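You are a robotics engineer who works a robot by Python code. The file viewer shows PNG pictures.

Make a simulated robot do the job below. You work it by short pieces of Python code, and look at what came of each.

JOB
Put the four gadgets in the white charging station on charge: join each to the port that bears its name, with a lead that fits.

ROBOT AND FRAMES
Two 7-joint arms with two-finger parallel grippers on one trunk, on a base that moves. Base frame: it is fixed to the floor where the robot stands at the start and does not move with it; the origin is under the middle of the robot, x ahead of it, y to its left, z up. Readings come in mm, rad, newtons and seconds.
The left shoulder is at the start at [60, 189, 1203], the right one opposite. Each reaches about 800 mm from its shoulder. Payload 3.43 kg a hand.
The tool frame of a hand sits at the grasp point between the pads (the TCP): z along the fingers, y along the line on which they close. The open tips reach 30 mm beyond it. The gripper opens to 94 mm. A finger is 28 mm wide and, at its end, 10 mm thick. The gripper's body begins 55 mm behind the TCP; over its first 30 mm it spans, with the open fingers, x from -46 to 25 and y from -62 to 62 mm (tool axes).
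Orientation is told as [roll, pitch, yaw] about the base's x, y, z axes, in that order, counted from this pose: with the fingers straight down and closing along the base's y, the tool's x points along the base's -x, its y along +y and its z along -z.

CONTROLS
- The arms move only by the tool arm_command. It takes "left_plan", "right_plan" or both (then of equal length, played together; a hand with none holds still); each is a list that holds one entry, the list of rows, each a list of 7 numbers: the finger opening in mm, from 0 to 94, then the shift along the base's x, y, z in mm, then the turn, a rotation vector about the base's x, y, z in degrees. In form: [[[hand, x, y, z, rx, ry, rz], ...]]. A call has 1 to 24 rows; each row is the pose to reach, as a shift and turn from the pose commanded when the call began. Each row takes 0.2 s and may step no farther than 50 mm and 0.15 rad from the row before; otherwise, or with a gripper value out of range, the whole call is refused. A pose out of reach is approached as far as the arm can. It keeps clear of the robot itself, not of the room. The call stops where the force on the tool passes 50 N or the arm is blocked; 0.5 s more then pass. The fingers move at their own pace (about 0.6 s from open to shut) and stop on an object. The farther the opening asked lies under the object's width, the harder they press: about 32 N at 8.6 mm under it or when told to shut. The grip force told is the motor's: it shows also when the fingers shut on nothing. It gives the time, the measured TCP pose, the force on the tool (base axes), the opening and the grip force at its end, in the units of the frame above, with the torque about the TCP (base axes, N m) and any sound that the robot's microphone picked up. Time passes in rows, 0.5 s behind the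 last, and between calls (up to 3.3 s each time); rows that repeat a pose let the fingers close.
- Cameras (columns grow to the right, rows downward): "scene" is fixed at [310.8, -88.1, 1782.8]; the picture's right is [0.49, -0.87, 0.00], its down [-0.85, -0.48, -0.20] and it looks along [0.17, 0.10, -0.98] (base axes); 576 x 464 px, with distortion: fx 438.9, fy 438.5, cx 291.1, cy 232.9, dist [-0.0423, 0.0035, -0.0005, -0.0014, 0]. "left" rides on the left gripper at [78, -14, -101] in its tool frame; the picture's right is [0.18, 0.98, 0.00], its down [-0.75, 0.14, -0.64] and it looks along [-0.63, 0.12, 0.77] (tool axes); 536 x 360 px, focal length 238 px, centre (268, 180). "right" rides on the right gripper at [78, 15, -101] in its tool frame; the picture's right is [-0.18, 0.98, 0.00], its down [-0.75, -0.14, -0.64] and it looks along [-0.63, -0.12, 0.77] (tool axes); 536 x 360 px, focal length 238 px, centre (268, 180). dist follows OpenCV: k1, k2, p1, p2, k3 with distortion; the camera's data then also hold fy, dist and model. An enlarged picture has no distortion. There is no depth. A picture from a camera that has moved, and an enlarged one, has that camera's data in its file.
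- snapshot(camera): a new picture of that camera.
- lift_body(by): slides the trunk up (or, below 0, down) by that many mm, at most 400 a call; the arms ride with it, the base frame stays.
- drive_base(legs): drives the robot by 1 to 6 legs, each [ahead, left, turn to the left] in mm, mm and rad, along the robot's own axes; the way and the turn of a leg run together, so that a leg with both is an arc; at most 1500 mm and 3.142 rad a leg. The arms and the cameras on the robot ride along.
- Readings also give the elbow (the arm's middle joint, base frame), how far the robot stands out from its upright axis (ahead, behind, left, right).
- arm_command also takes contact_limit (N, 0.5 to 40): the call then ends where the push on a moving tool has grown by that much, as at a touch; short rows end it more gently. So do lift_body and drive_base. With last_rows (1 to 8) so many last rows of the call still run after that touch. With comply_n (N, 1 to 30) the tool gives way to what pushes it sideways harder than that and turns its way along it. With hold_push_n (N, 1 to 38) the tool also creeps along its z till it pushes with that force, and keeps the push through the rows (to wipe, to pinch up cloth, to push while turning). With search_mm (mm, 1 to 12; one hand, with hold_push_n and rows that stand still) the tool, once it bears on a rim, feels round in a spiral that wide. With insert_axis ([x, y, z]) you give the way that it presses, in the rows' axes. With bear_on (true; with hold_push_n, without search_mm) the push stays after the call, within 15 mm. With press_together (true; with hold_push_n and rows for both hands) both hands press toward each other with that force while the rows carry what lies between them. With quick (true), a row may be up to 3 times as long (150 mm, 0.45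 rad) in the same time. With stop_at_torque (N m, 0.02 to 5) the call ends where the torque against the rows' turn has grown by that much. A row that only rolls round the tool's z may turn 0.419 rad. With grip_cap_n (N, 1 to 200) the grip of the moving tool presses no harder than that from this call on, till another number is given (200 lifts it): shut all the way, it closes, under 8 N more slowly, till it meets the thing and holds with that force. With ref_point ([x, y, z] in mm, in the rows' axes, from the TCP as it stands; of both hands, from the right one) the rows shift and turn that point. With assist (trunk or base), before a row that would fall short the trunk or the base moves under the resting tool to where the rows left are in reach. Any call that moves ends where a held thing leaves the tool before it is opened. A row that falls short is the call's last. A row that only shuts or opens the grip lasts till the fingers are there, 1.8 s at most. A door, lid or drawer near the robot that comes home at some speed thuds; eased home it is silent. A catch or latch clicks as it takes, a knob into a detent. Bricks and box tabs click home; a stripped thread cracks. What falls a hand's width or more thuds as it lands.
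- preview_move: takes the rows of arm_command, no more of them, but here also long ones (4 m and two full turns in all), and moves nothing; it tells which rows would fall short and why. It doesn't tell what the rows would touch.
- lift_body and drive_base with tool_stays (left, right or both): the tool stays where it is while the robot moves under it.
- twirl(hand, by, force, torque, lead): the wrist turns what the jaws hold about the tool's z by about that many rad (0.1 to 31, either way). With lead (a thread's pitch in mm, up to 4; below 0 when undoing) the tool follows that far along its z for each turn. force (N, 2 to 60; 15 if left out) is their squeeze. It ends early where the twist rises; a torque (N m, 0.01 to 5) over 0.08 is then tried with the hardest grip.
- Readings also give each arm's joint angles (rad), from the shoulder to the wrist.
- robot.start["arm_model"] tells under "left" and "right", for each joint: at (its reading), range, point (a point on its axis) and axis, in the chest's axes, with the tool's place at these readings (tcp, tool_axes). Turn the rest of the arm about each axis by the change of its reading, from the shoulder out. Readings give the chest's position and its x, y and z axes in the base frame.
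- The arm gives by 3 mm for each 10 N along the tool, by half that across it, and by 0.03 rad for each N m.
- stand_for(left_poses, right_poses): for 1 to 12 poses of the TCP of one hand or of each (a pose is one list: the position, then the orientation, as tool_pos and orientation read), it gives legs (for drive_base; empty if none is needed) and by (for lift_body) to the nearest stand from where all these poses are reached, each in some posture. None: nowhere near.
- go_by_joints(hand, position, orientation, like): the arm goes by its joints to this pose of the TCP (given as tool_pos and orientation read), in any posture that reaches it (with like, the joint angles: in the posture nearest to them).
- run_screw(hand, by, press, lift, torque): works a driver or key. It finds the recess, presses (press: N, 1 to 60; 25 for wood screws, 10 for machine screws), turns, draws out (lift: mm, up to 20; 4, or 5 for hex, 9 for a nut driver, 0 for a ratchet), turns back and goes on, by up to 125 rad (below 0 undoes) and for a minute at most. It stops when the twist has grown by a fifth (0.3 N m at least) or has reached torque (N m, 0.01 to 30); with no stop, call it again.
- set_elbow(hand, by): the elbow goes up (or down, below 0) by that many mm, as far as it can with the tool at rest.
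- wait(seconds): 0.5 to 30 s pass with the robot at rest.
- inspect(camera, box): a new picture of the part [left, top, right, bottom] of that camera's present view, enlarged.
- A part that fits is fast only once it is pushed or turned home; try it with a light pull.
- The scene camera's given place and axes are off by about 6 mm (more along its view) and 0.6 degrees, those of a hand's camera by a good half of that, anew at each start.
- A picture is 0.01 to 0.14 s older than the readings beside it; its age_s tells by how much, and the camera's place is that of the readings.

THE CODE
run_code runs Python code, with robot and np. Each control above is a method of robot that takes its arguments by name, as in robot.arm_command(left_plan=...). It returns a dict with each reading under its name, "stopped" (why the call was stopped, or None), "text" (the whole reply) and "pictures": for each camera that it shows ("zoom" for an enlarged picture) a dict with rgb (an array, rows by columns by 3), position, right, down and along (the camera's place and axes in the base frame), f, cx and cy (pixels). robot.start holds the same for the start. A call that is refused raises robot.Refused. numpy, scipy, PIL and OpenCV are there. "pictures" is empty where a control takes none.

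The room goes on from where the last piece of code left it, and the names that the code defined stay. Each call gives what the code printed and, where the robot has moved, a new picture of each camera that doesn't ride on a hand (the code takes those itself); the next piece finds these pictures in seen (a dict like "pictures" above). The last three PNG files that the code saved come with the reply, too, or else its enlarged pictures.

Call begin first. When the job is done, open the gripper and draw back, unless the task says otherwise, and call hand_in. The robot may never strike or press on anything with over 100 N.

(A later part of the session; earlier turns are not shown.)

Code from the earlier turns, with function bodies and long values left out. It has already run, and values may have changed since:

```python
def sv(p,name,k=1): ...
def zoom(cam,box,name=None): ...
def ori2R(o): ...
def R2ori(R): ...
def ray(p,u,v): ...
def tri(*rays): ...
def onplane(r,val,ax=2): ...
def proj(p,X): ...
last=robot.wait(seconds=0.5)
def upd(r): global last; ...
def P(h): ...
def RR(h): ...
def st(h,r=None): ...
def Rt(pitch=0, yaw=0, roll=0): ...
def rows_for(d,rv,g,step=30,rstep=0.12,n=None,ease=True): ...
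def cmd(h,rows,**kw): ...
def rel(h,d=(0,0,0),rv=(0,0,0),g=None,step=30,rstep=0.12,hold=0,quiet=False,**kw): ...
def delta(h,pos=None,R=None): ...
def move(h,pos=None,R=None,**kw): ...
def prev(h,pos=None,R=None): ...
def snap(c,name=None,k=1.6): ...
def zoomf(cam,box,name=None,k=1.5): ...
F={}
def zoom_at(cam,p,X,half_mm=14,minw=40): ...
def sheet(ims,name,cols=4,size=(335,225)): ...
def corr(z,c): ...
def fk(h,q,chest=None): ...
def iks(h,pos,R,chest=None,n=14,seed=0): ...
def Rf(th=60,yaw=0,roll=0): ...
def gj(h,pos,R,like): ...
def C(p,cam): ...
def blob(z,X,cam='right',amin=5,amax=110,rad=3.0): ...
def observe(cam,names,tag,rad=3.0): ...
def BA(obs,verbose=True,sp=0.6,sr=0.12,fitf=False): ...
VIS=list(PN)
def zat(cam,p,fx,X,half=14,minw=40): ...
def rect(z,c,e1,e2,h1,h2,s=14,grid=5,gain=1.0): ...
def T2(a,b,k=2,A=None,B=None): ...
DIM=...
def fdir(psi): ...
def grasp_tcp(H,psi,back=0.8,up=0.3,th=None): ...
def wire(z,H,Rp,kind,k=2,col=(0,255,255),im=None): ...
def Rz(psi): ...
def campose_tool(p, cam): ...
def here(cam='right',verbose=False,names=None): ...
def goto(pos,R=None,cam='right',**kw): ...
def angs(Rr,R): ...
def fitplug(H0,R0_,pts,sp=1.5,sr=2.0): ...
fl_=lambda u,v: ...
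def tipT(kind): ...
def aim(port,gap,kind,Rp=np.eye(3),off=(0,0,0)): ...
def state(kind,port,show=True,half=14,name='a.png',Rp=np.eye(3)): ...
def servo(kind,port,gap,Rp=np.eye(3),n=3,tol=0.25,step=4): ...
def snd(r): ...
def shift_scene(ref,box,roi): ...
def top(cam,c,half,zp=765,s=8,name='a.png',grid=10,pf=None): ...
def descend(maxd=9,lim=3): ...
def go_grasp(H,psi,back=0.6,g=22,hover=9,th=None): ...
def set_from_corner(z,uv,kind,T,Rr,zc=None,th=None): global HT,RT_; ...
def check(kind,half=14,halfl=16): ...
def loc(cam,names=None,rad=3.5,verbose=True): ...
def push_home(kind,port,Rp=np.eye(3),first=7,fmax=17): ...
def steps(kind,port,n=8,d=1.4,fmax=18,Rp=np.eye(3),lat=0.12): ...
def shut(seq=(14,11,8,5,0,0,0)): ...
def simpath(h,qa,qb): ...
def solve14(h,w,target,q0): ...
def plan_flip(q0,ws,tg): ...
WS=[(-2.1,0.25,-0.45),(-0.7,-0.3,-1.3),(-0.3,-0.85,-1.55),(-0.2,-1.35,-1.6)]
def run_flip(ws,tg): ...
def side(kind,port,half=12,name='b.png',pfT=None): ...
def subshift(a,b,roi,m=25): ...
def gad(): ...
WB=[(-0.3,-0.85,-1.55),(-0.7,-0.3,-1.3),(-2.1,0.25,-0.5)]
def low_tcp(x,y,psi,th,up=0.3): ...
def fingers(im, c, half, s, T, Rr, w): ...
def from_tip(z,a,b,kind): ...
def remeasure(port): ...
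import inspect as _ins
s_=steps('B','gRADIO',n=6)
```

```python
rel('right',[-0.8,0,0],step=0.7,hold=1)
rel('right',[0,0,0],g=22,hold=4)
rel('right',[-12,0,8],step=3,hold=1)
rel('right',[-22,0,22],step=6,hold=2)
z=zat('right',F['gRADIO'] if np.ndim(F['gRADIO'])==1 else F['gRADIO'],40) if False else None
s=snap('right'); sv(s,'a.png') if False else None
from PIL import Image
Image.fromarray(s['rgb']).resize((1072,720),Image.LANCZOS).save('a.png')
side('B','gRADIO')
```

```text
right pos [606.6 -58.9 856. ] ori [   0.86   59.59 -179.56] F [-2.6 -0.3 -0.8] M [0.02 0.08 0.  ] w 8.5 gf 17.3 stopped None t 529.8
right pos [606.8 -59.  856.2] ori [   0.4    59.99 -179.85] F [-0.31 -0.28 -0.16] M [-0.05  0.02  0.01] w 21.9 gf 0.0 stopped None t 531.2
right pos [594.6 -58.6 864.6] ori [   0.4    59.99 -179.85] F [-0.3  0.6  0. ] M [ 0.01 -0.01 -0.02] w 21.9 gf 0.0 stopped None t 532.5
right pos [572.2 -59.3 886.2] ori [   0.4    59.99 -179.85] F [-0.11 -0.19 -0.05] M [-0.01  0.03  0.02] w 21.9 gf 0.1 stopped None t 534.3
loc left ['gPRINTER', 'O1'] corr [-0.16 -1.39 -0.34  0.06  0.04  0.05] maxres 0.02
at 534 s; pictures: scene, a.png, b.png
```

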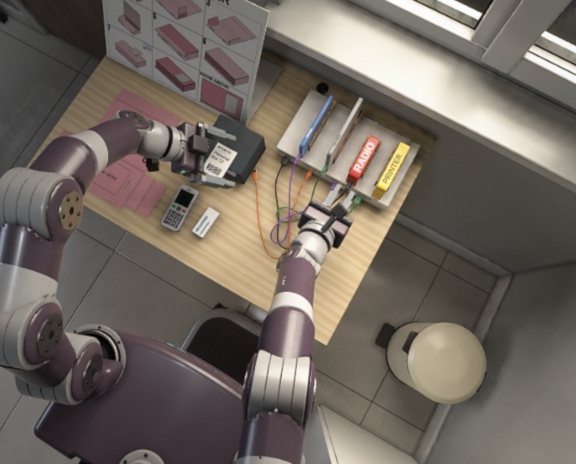

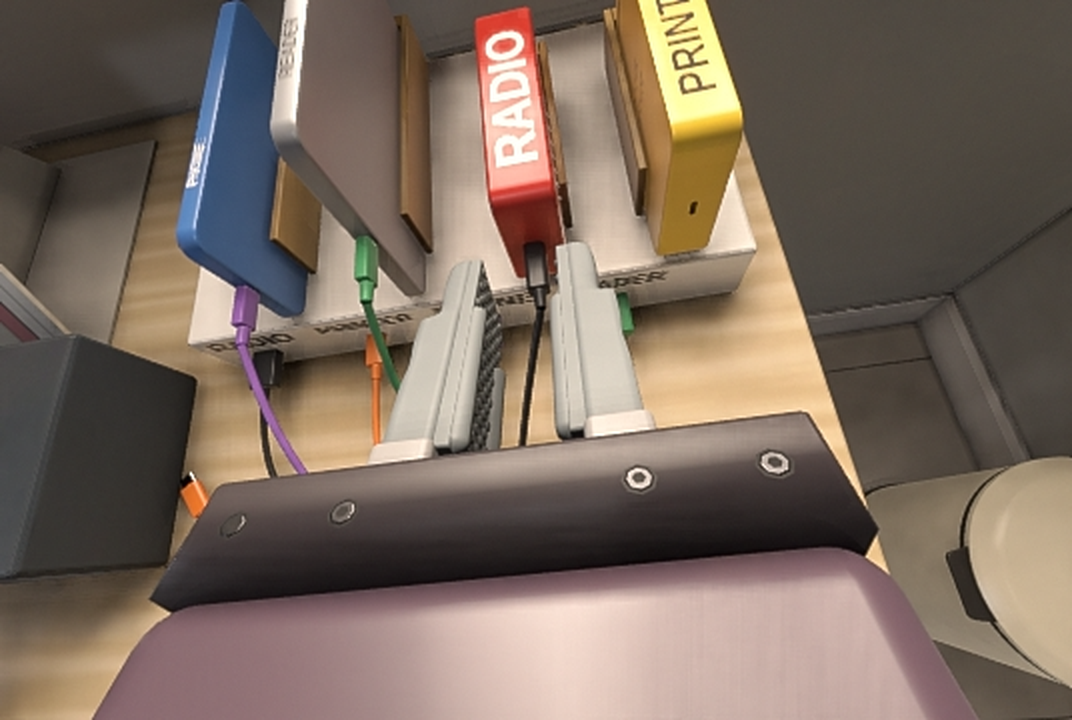

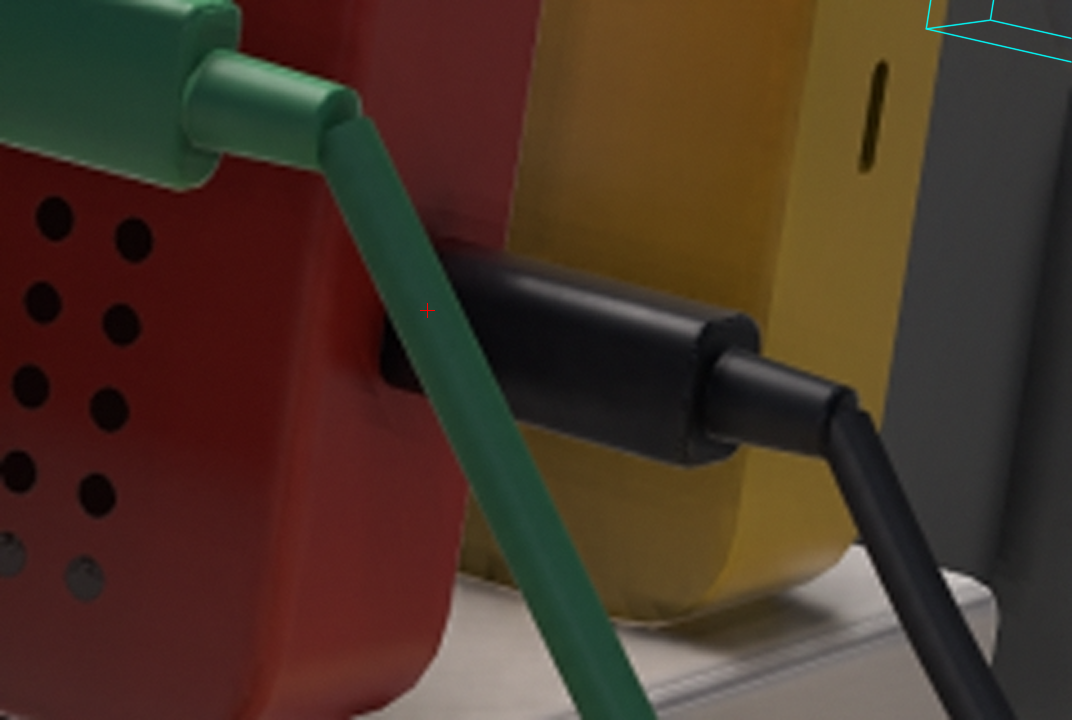

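```python
rel('right',[-50,0,45],step=15,hold=1)
s=snap('left')
Image.fromarray(s['rgb']).resize((1072,720),Image.LANCZOS).save('a.png')
z=robot.inspect(camera='scene',box=[220,130,380,290])
Image.fromarray(z['pictures']['zoom']['rgb']).save('b.png')
import dis
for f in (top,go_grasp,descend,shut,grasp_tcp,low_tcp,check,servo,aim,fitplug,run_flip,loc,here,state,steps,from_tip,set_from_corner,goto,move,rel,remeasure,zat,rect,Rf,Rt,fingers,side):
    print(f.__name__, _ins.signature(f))
print(DIM); print(F)
print(WS); print(WB)
```

```text
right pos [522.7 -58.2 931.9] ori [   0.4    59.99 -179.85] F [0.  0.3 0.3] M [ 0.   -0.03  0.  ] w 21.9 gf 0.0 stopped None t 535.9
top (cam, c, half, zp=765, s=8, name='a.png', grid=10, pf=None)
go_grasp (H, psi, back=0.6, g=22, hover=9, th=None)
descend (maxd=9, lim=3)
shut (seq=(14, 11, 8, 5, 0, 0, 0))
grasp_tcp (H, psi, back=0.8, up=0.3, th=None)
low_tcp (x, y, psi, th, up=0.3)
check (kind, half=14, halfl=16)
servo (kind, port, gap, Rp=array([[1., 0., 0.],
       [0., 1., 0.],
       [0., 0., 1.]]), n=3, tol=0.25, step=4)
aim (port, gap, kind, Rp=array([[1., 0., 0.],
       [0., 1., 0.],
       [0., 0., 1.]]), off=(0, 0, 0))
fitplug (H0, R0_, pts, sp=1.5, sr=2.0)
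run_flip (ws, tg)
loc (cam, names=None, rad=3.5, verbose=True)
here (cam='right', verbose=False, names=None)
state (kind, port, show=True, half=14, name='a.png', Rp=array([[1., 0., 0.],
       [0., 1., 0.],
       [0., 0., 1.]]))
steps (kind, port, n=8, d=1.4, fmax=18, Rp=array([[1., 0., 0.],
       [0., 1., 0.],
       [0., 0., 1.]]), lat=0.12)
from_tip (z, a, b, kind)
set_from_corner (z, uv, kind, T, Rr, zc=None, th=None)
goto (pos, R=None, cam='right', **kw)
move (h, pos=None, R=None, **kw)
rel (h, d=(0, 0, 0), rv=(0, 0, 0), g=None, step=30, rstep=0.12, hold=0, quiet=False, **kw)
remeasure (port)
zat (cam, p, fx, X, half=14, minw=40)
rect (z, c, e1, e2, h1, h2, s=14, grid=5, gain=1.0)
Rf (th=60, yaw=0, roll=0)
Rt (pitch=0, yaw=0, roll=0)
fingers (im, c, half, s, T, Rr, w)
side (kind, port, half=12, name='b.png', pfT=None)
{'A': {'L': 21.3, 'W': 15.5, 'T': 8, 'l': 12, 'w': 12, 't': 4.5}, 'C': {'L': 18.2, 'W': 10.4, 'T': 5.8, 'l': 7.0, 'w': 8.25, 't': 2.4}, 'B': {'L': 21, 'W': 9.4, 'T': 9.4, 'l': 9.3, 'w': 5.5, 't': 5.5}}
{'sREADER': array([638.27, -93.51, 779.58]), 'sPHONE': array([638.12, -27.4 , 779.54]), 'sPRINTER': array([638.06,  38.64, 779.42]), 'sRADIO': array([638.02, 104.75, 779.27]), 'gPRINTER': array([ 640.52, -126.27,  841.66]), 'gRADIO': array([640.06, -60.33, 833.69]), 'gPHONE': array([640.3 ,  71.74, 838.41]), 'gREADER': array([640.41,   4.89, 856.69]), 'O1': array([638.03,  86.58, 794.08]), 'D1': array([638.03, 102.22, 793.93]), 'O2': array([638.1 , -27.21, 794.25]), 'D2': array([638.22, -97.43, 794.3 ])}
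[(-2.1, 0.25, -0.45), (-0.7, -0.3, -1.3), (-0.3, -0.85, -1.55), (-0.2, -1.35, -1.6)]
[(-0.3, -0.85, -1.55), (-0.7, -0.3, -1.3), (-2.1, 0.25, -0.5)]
at 536 s; pictures: scene, a.png, b.png
```

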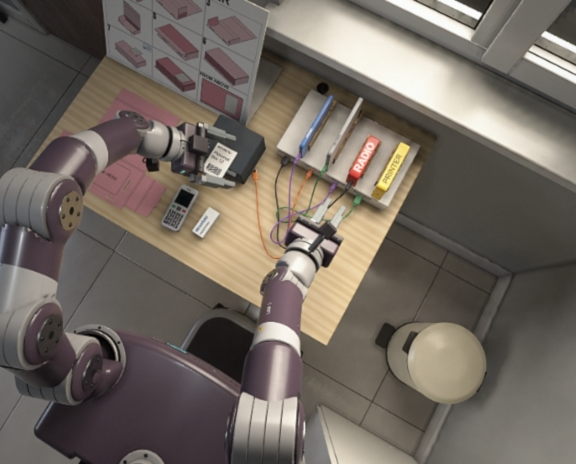

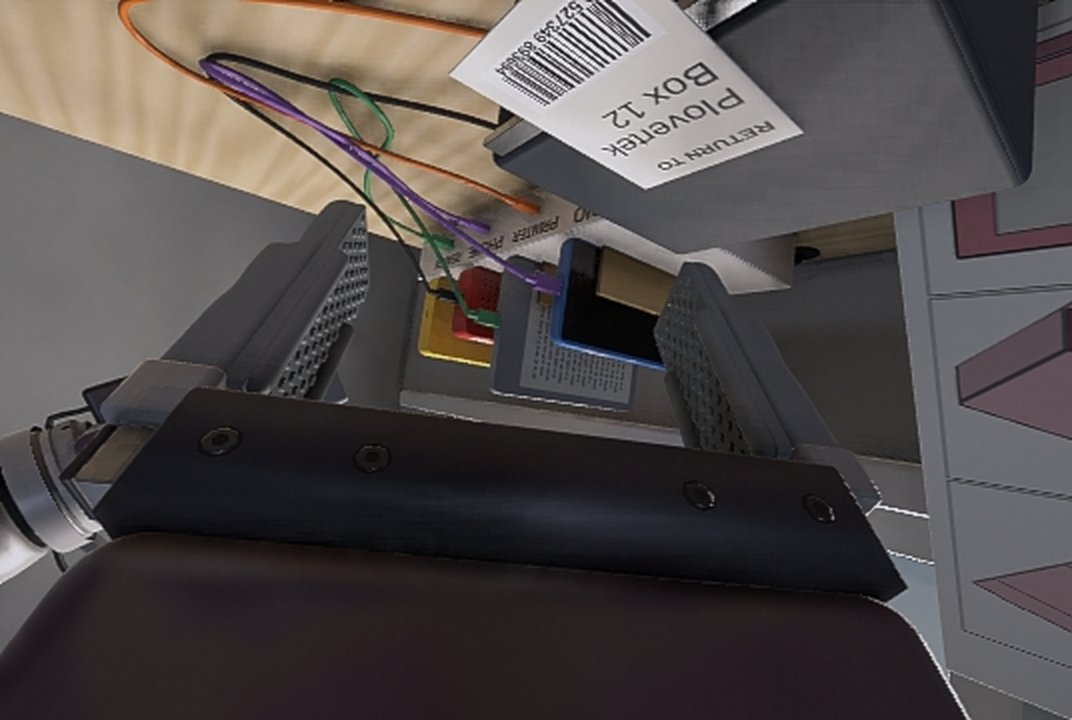

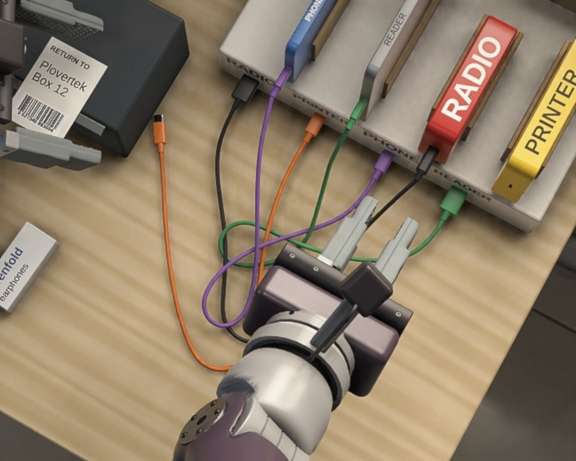

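```python
rel('left',[-10,40,40],step=20)
rel('left',[-40,70,30],step=25,hold=1)
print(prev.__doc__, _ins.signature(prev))
print(last['right_joint angles'])
move('right',[490,60,925],Rf(50,0),step=25,hold=2)
print(last['right_joint angles'])
VIS[:]=['gPRINTER','O1','D1','O2','D2']
pf=loc('right')
top('right',[530,90],110,zp=763,s=4,name='a.png',pf=pf,grid=20)
s=snap('right'); Image.fromarray(s['rgb']).resize((1072,720),Image.LANCZOS).save('b.png')
```

```text
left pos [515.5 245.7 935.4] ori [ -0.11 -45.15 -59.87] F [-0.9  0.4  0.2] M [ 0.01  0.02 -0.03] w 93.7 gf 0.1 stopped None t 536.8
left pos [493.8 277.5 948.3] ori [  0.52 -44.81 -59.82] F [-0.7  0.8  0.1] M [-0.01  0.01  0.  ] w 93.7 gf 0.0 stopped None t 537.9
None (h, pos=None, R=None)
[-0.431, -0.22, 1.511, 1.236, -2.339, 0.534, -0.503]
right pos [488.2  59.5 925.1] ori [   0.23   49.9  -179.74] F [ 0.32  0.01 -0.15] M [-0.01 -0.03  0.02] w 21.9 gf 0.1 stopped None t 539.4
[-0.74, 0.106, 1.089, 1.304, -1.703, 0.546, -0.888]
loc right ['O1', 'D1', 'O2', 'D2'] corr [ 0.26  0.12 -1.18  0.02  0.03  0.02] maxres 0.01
at 539 s; pictures: scene, a.png, b.png
```

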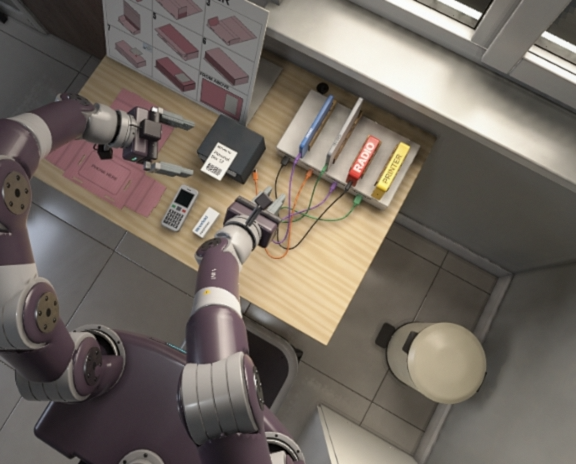

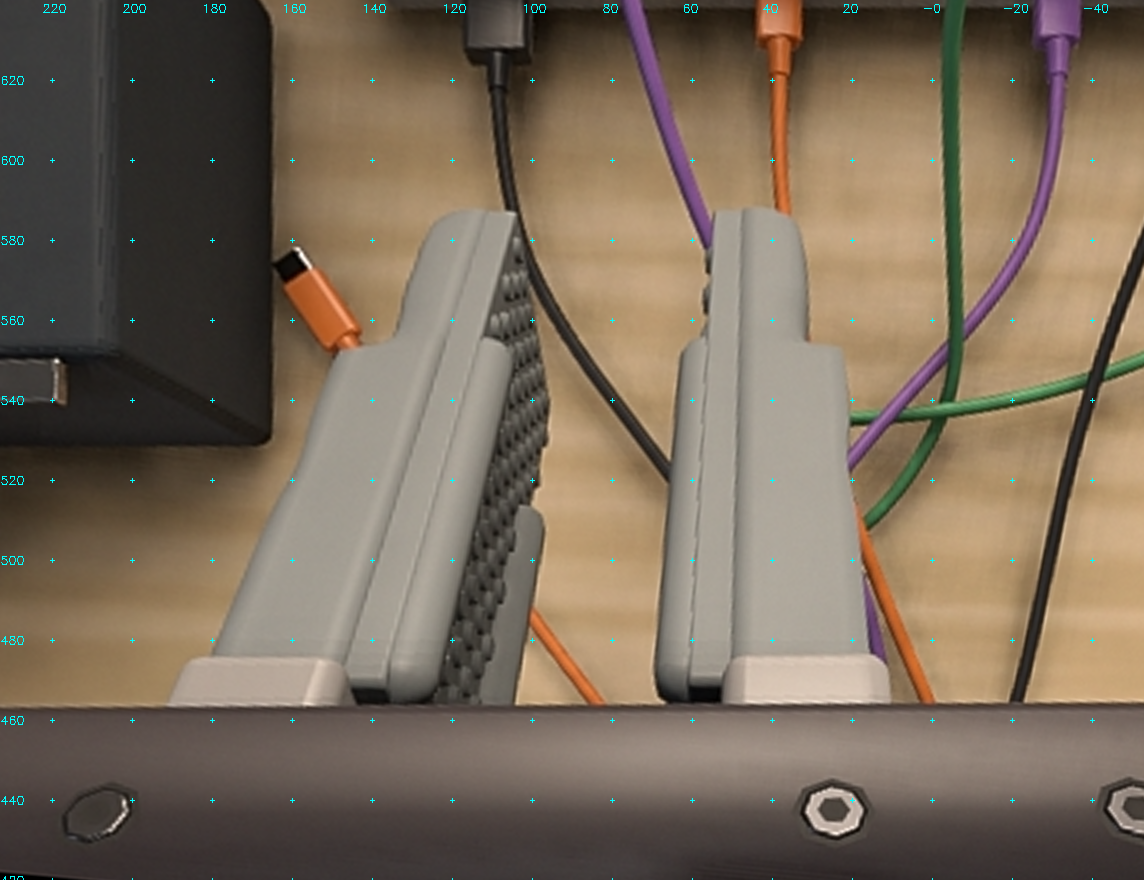

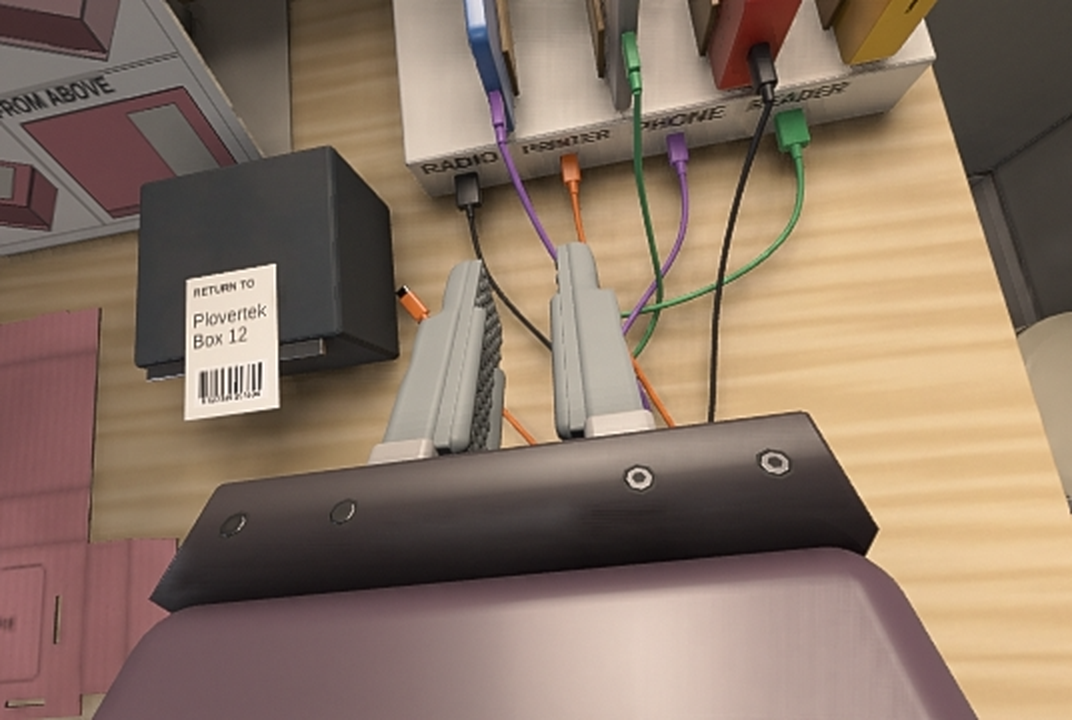

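```python
print(last['left_joint angles'])
print(prev('right',[515,105,900],Rf(0,35)))
print(Rf(0,35).round(2))
```

```text
[0.534, 0.545, 0.284, 1.651, 1.018, 0.974, -2.313]
right hand would fall short: row 8, 9 (row 8: joint 7 at its end (1 is at the shoulder); short by 3.0 mm and 0.07 rad; no clear posture reaches the last pose from here; it does with the base 0.0 mm ahead and 100.0 to the left; it does with the tool turned by [0.209, 0.157, 0.0] rad about the base axes; with assist the robot looks for a place from which the rows are in reach)
None
[[ 0.82  0.57  0.  ]
 [ 0.57 -0.82  0.  ]
 [ 0.    0.   -1.  ]]
at 539 s; pictures: scene
```

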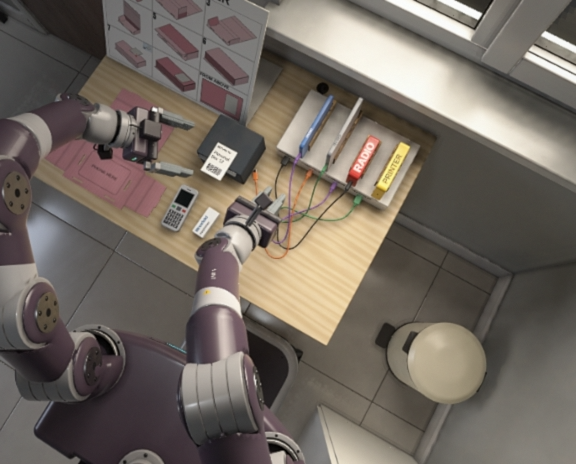

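```python
print([ (j['range']) for j in robot.start['arm_model']['right']['joints']] if 'joints' in robot.start['arm_model']['right'] else robot.start['arm_model']['right'].keys())
print('R low'); prev('right',[526,127,795],Rf(0,35))
print('R low th15'); prev('right',[520,122,795],Rf(15,35))
move('right',[480,-90,940],Rf(55,-10),step=30,hold=1)
print('L'); prev('left',[515,150,890],Rt(0,35))
print('L'); prev('left',[526,127,795],Rt(0,35))
print('L'); prev('left',[500,110,795],Rt(0,0))
```

```text
dict_keys(['at', 'range', 'point', 'axis', 'slides', 'tcp', 'tool_axes'])
R low
right hand would fall short: row 8, 9 (row 8: joint 7 at its end (1 is at the shoulder); short by 4.0 mm and 0.035 rad; no clear posture reaches the last pose from here; it does with the base 0.0 mm ahead and 100.0 to the left; it does with the tool turned by [0.262, -0.052, 0.0] rad about the base axes; with assist the robot looks for a place from which the rows are in reach)
R low th15
right hand would fall short: row 8 (row 8: joint 7 at its end (1 is at the shoulder); short by 13.0 mm and 0.087 rad; no clear posture reaches the last pose from here; it does with the base 100.0 mm ahead and 0.0 to the left; it does with the tool turned by [0.209, 0.14, 0.07] rad about the base axes; with assist the robot looks for a place from which the rows are in reach)
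right pos [483.2 -91.  938.6] ori [ -0.11  55.06 170.11] F [ 0.3 -0.2  0.4] M [-0.04  0.02  0.  ] w 21.9 gf 0.0 stopped None t 541.2
L
every row is in reach
L
every row is in reach
L
every row is in reach
at 541 s; pictures: scene
```

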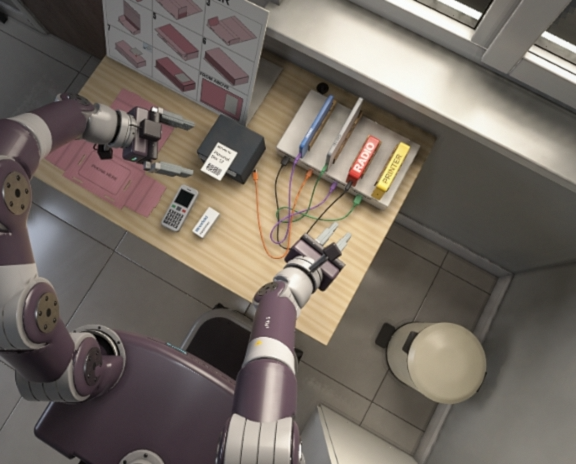

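```python
top('scene',[500,90],150,zp=763,s=3,name='b.png',grid=20)
move('left',[490,220,930],Rt(10,10),g=30,step=25)
move('left',[522,126,875],Rt(0,35),g=30,step=20,hold=2)
print(last['left_joint angles'])
VIS[:]=['O1','D1','O2','D2']
try:
    pf=loc('left')
except Exception as e:
    print(e); pf=None
top('left',[535,125],60,zp=763,s=8,name='a.png',pf=pf,grid=10)
s=snap('left'); Image.fromarray(s['rgb']).resize((1072,720),Image.LANCZOS).save('c.png')
```

```text
Traceback (most recent call last):
  File "code123", line 1, in <module>
    top('scene',[500,90],150,zp=763,s=3,name='b.png',grid=20)
    ~~~^^^^^^^^^^^^^^^^^^^^^^^^^^^^^^^^^^^^^^^^^^^^^^^^^^^^^^
  File "code46", line 3, in top
    p,fx=pf or loc(cam,verbose=False)
               ~~~^^^^^^^^^^^^^^^^^^^
  File "code62", line 8, in loc
    p=snap(cam); pc=C(p,cam); ob=[]
                    ~^^^^^^^
  File "code19", line 3, in C
    q=corr(p,CAL[cam]); return q
             ~~~^^^^^
KeyError: 'scene'
at 541 s; pictures: none, as the robot has not moved
```

```python
z=robot.inspect(camera='scene',box=[170,130,350,290])
Image.fromarray(z['pictures']['zoom']['rgb']).resize((1152,922),Image.LANCZOS).save('b.png')
move('left',[490,220,930],Rt(10,10),g=30,step=25)
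move('left',[522,126,875],Rt(0,35),g=30,step=20,hold=2)
print(last['left_joint angles'])
VIS[:]=['O1','D1','O2','D2']
try:
    pf=loc('left')
except Exception as e:
    print(e); pf=None
top('left',[535,125],60,zp=763,s=8,name='a.png',pf=pf,grid=10)
s=snap('left'); Image.fromarray(s['rgb']).resize((1072,720),Image.LANCZOS).save('c.png')
```

```text
left pos [489.  220.  931.1] ori [ 0.17 -9.91  9.8 ] F [-0.7  1.  -0.4] M [-0.01 -0.01  0.02] w 51.5 gf 0.1 stopped None t 544.2
left pos [523.  127.1 875.4] ori [-0.06 -0.06 35.01] F [ 0.05 -0.38 -0.24] M [ 0.01 -0.02  0.01] w 29.7 gf 0.0 stopped None t 546.0
[-0.134, 0.829, 0.003, 1.571, 0.002, 0.735, 0.742]
loc left ['O1', 'D1'] corr [-0.62 -0.78 -0.22 -0.02  0.03 -0.02] maxres 0.04
at 546 s; pictures: scene, b.png, a.png, c.png
```

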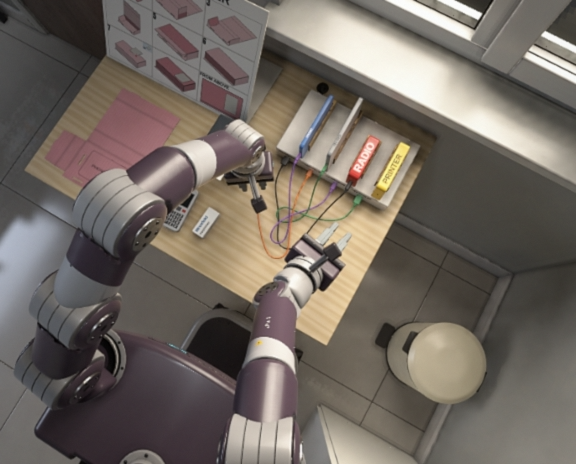

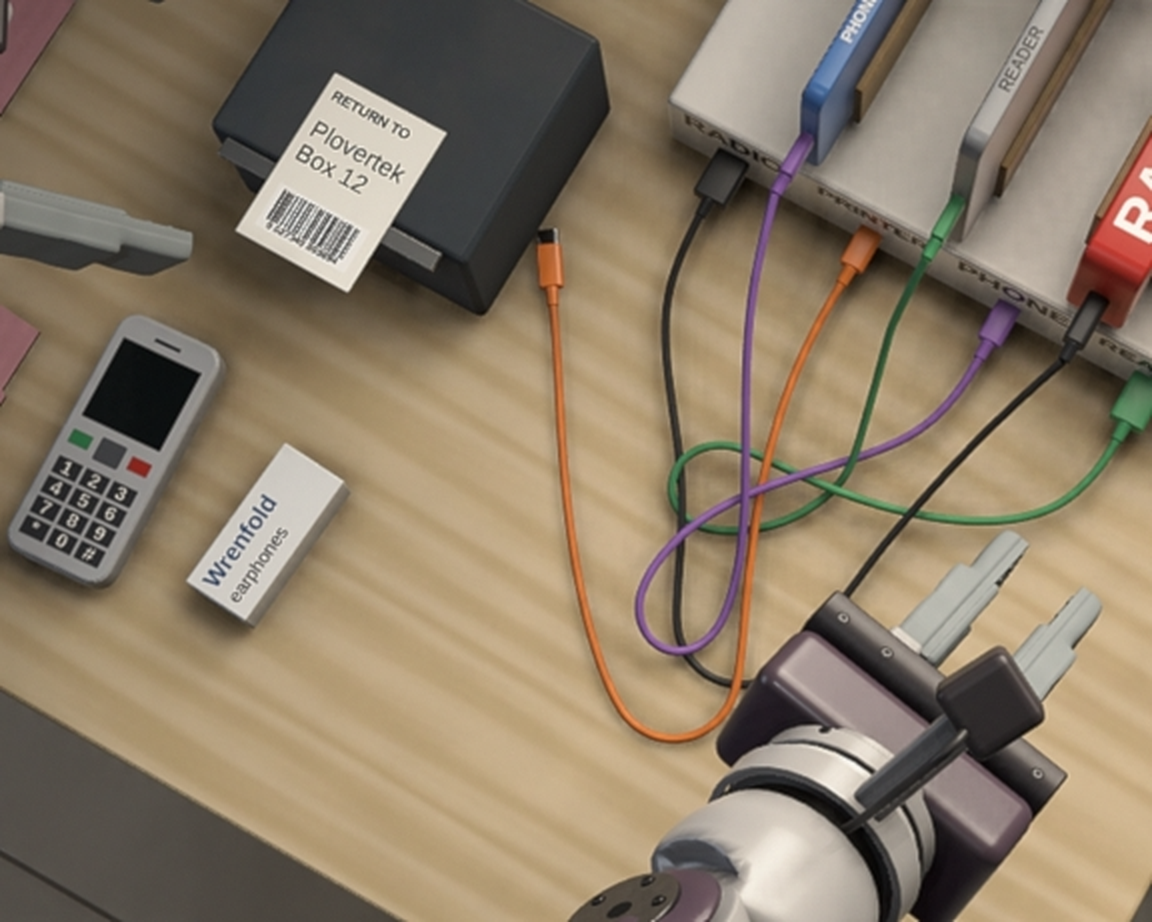

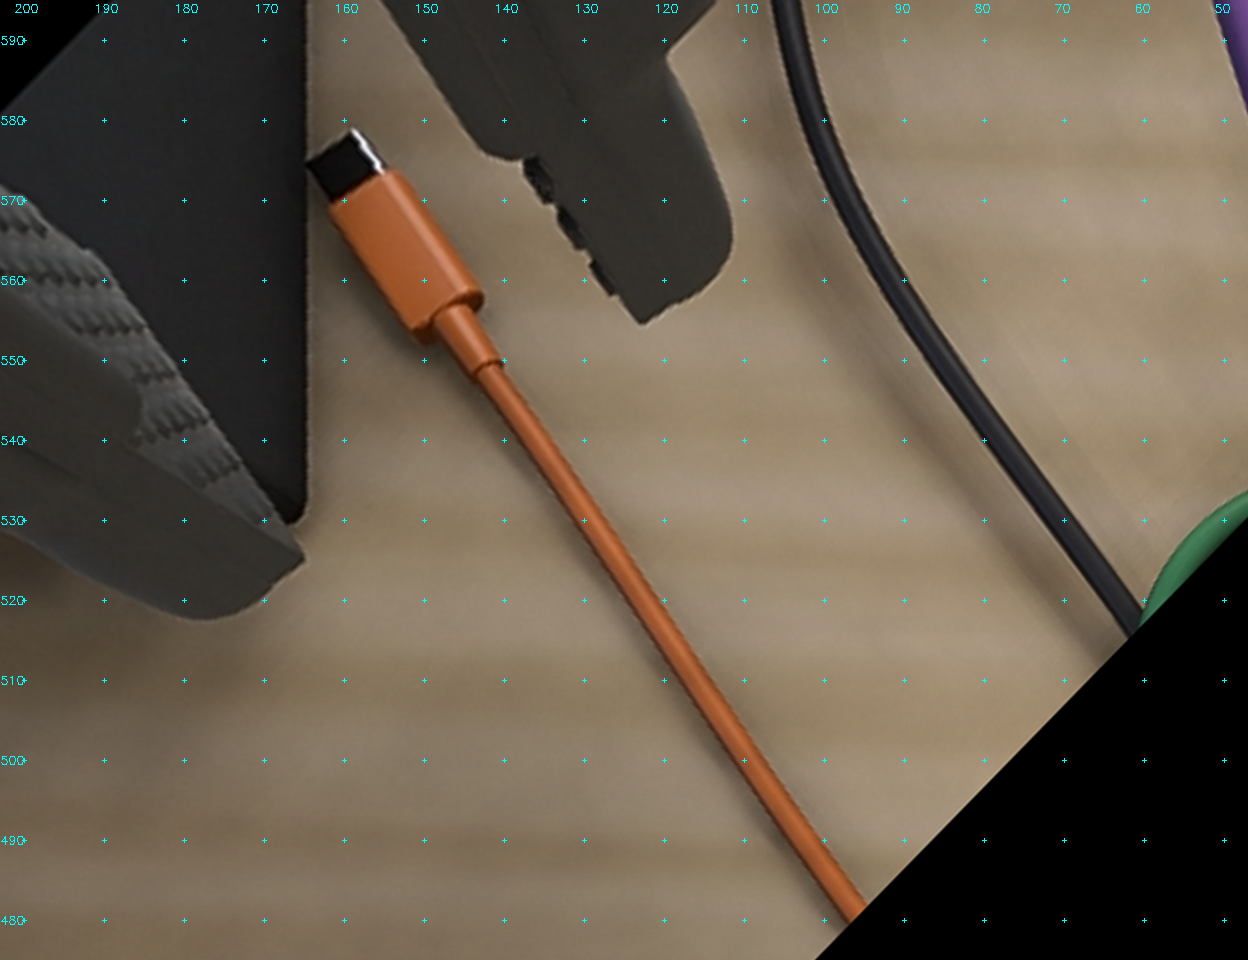

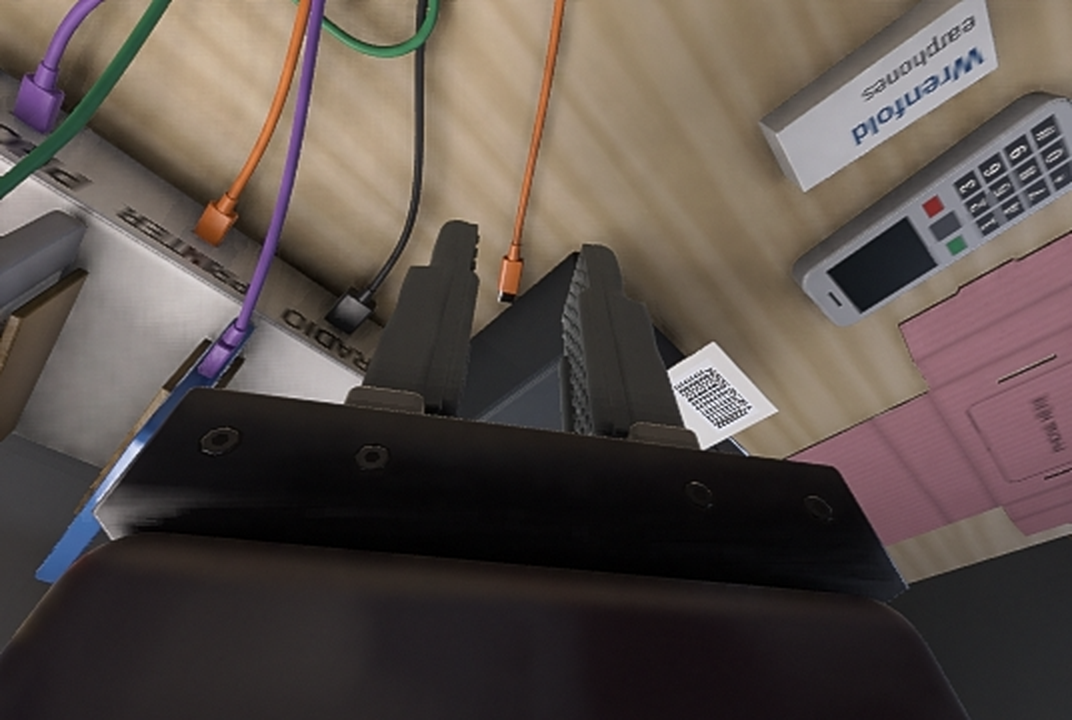

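```python
prev('left',[430,104,795],Rt(0,15))
pT=here('left'); print(pT[2],P('left'))
goto([520,123.4,830],Rt(0,34),cam='left',g=15,step=15,hold=2)
pf=snap('left'); Image.fromarray(pf['rgb']).resize((1072,720),Image.LANCZOS).save('a.png')
print(P('left'))
```

```text
every row is in reach
[522.72 125.18 874.09] [523.  127.1 875.4]
left pos [519.6 123.6 831.1] ori [-0.06  0.23 34.38] F [ 0.31  0.08 -0.28] M [0.03 0.02 0.03] w 14.7 gf 0.1 stopped None t 547.2
[519.6 123.6 831.1]
at 547 s; pictures: scene, a.png
```

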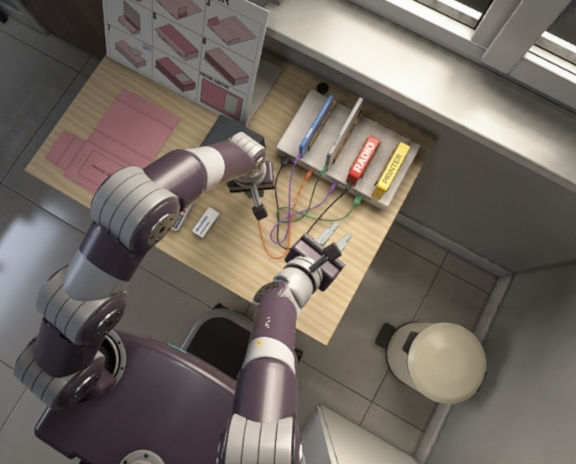

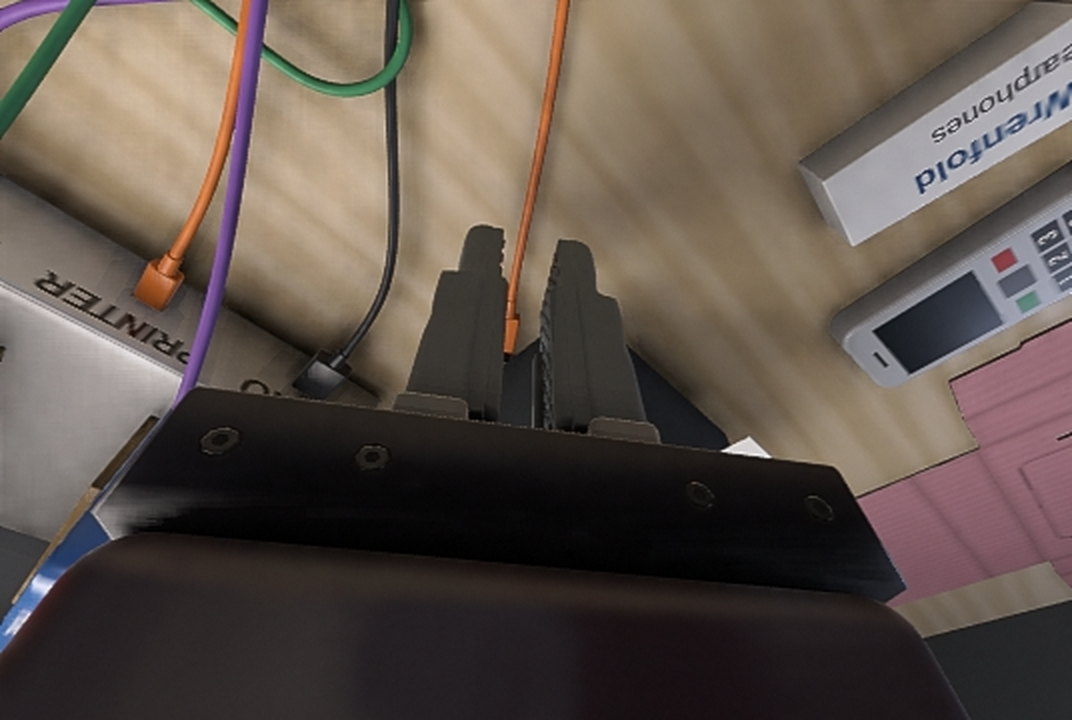

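```python
rel('left',[0,0,-32],step=4,contact_limit=4,hold=1)
if last['stopped'] is None:
    rel('left',[0,0,-11],step=0.7,contact_limit=3)
print(last['stopped'])
pf=snap('left'); Image.fromarray(pf['rgb']).resize((1072,720),Image.LANCZOS).save('a.png')
```

```text
left pos [518.6 123.9 798.9] ori [-0.06  0.23 34.38] F [ 0.6  0.4 -0.3] M [-0.02  0.01  0.03] w 14.7 gf 0.0 stopped None t 549.2
left pos [519.4 123.3 789.8] ori [-0.06  0.23 34.38] F [-0.6 -0.3  0.4] M [-0.01  0.    0.  ] w 14.7 gf 0.2 stopped stopped in row 16 (left hand): the force on the tool changed by as much as was asked; the commanded pose now lies on the row's line, as far along as the tool got t 552.9
stopped in row 16 (left hand): the force on the tool changed by as much as was asked; the commanded pose now lies on the row's line, as far along as the tool got
at 553 s; pictures: scene, a.png
```

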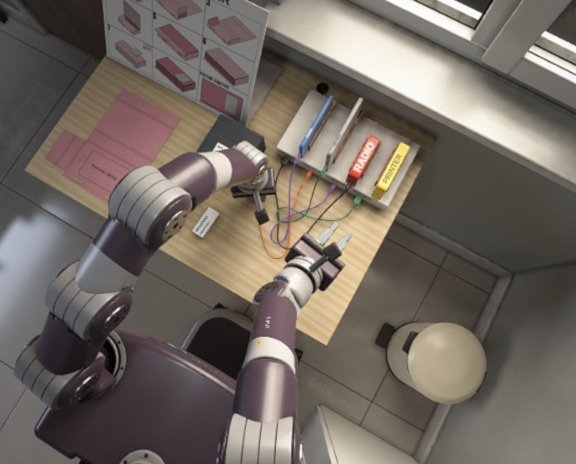

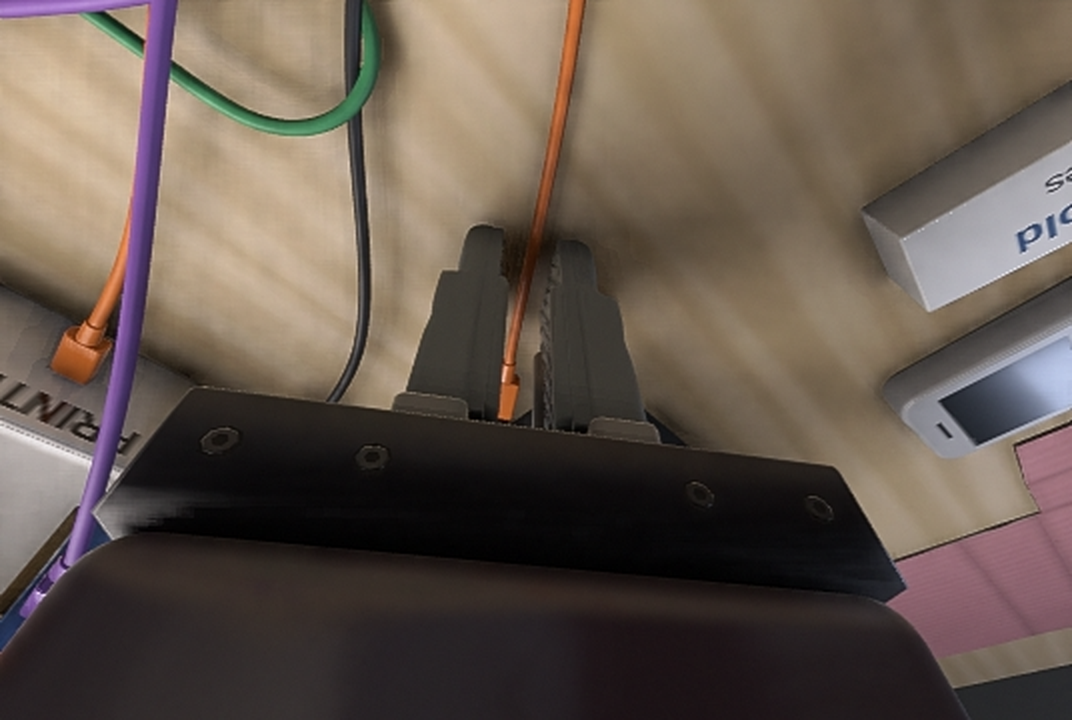

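```python
cmd('left',[[g_,0,0,0.1,0,0,0] for g_ in (9,5,2,0,0,0,0)])
rel('left',[0,0,2.5],g=0,step=1.5,hold=1)
rel('left',[-21,-13,0],g=0,step=4,hold=2)
pf=snap('left'); Image.fromarray(pf['rgb']).resize((1072,720),Image.LANCZOS).save('a.png')
pf=snap('right'); Image.fromarray(pf['rgb']).resize((1072,720),Image.LANCZOS).save('b.png')
```

```text
left pos [518.9 124.3 793.7] ori [-0.17 -0.17 34.43] F [-0.2  1.2  0.4] M [ 0.02  0.   -0.04] w 3.0 gf 13.3 stopped None t 555.6
left pos [497.6 110.7 792.1] ori [-0.06 -0.17 34.43] F [ 0.32  0.06 -0.03] M [ 0.01 -0.02  0.02] w 3.0 gf 13.2 stopped None t 557.5
at 558 s; pictures: scene, a.png, b.png
```

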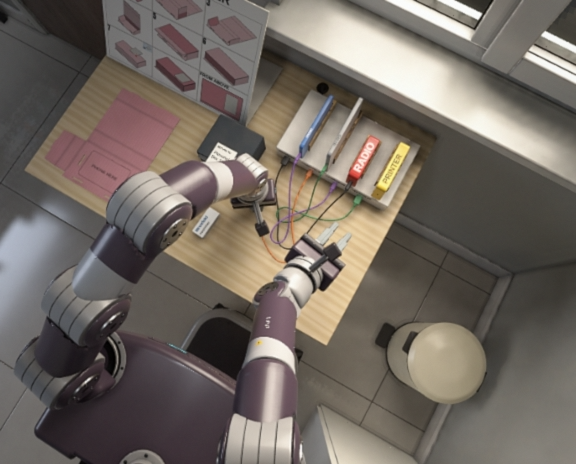

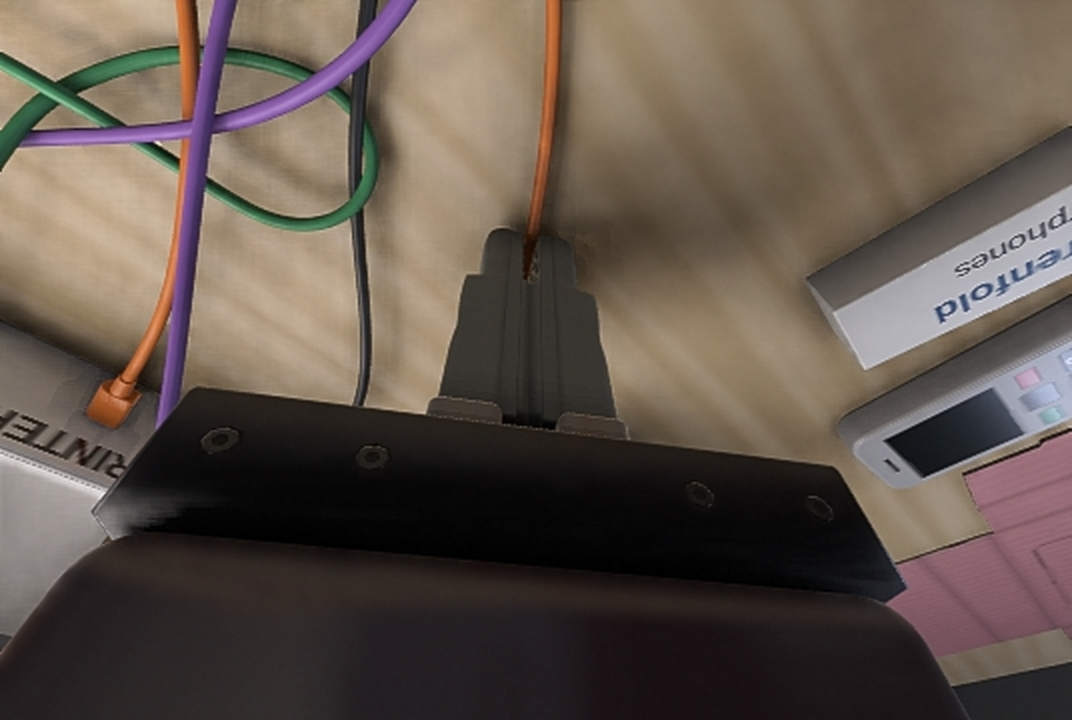

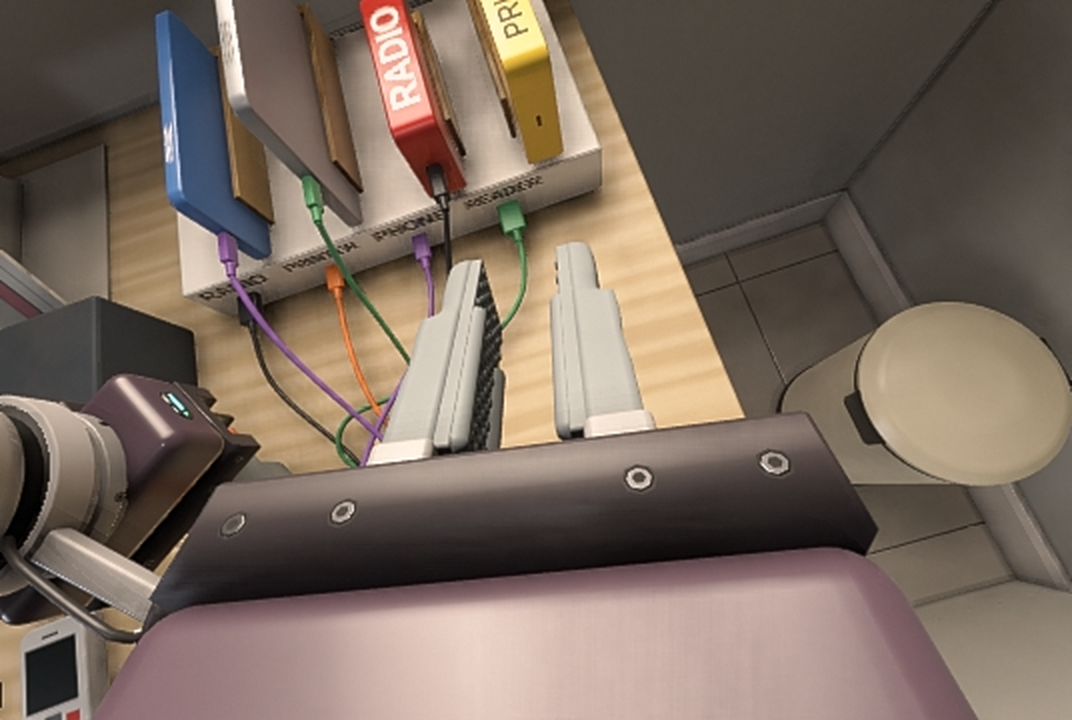

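```python
move('left',[470,107,792.5],Rt(0,8),g=0,step=5)
move('left',[440,104,792.5],Rt(0,5),g=0,step=5,hold=1)
rel('left',[0,0,-1.5],g=0,step=1,hold=1)
cmd('left',[[g_,0,0,0,0,0,0] for g_ in (7,10,14,14,14)])
rel('left',[0,0,12],step=3,hold=1)
rel('left',[0,0,0],g=40,hold=2)
rel('left',[35,10,70],step=15,hold=2)
pf=loc('left')
top('left',[480,105],60,zp=763,s=8,name='a.png',pf=pf,grid=10)
s=snap('left'); Image.fromarray(s['rgb']).resize((1072,720),Image.LANCZOS).save('c.png')
```

```text
left pos [471.3 106.  792.6] ori [-0.11  0.23  7.68] F [-0.2 -0.1 -0.5] M [-0.01  0.01  0.03] w 3.0 gf 13.5 stopped None t 559.3
left pos [439.5 105.1 793.6] ori [0.   0.   5.21] F [ 0.5 -0.3  0. ] M [-0.04 -0.01 -0.02] w 3.0 gf 13.8 stopped None t 561.1
left pos [441.1 106.  790.8] ori [0.   0.   5.33] F [0.4 0.6 0.1] M [ 0.01 -0.03  0.  ] w 3.0 gf 13.8 stopped None t 561.9
left pos [440.8 105.2 803.1] ori [0.   0.23 5.33] F [0.5 0.6 0.9] M [ 0.   -0.03 -0.01] w 14.1 gf 0.1 stopped None t 564.2
left pos [440.3 106.2 804.5] ori [0.   0.29 5.33] F [ 0.04  0.23 -0.03] M [ 0.   -0.01  0.  ] w 40.2 gf 0.0 stopped None t 565.2
left pos [473.7 115.5 873.7] ori [0.   0.29 5.33] F [-0.22  0.67  0.  ] M [0.   0.01 0.02] w 40.2 gf 0.0 stopped None t 566.9
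loc left ['D2'] corr [ 0.52 -0.    0.8  -0.05 -0.05  0.04] maxres 0.01
at 567 s; pictures: scene, a.png, c.png
```

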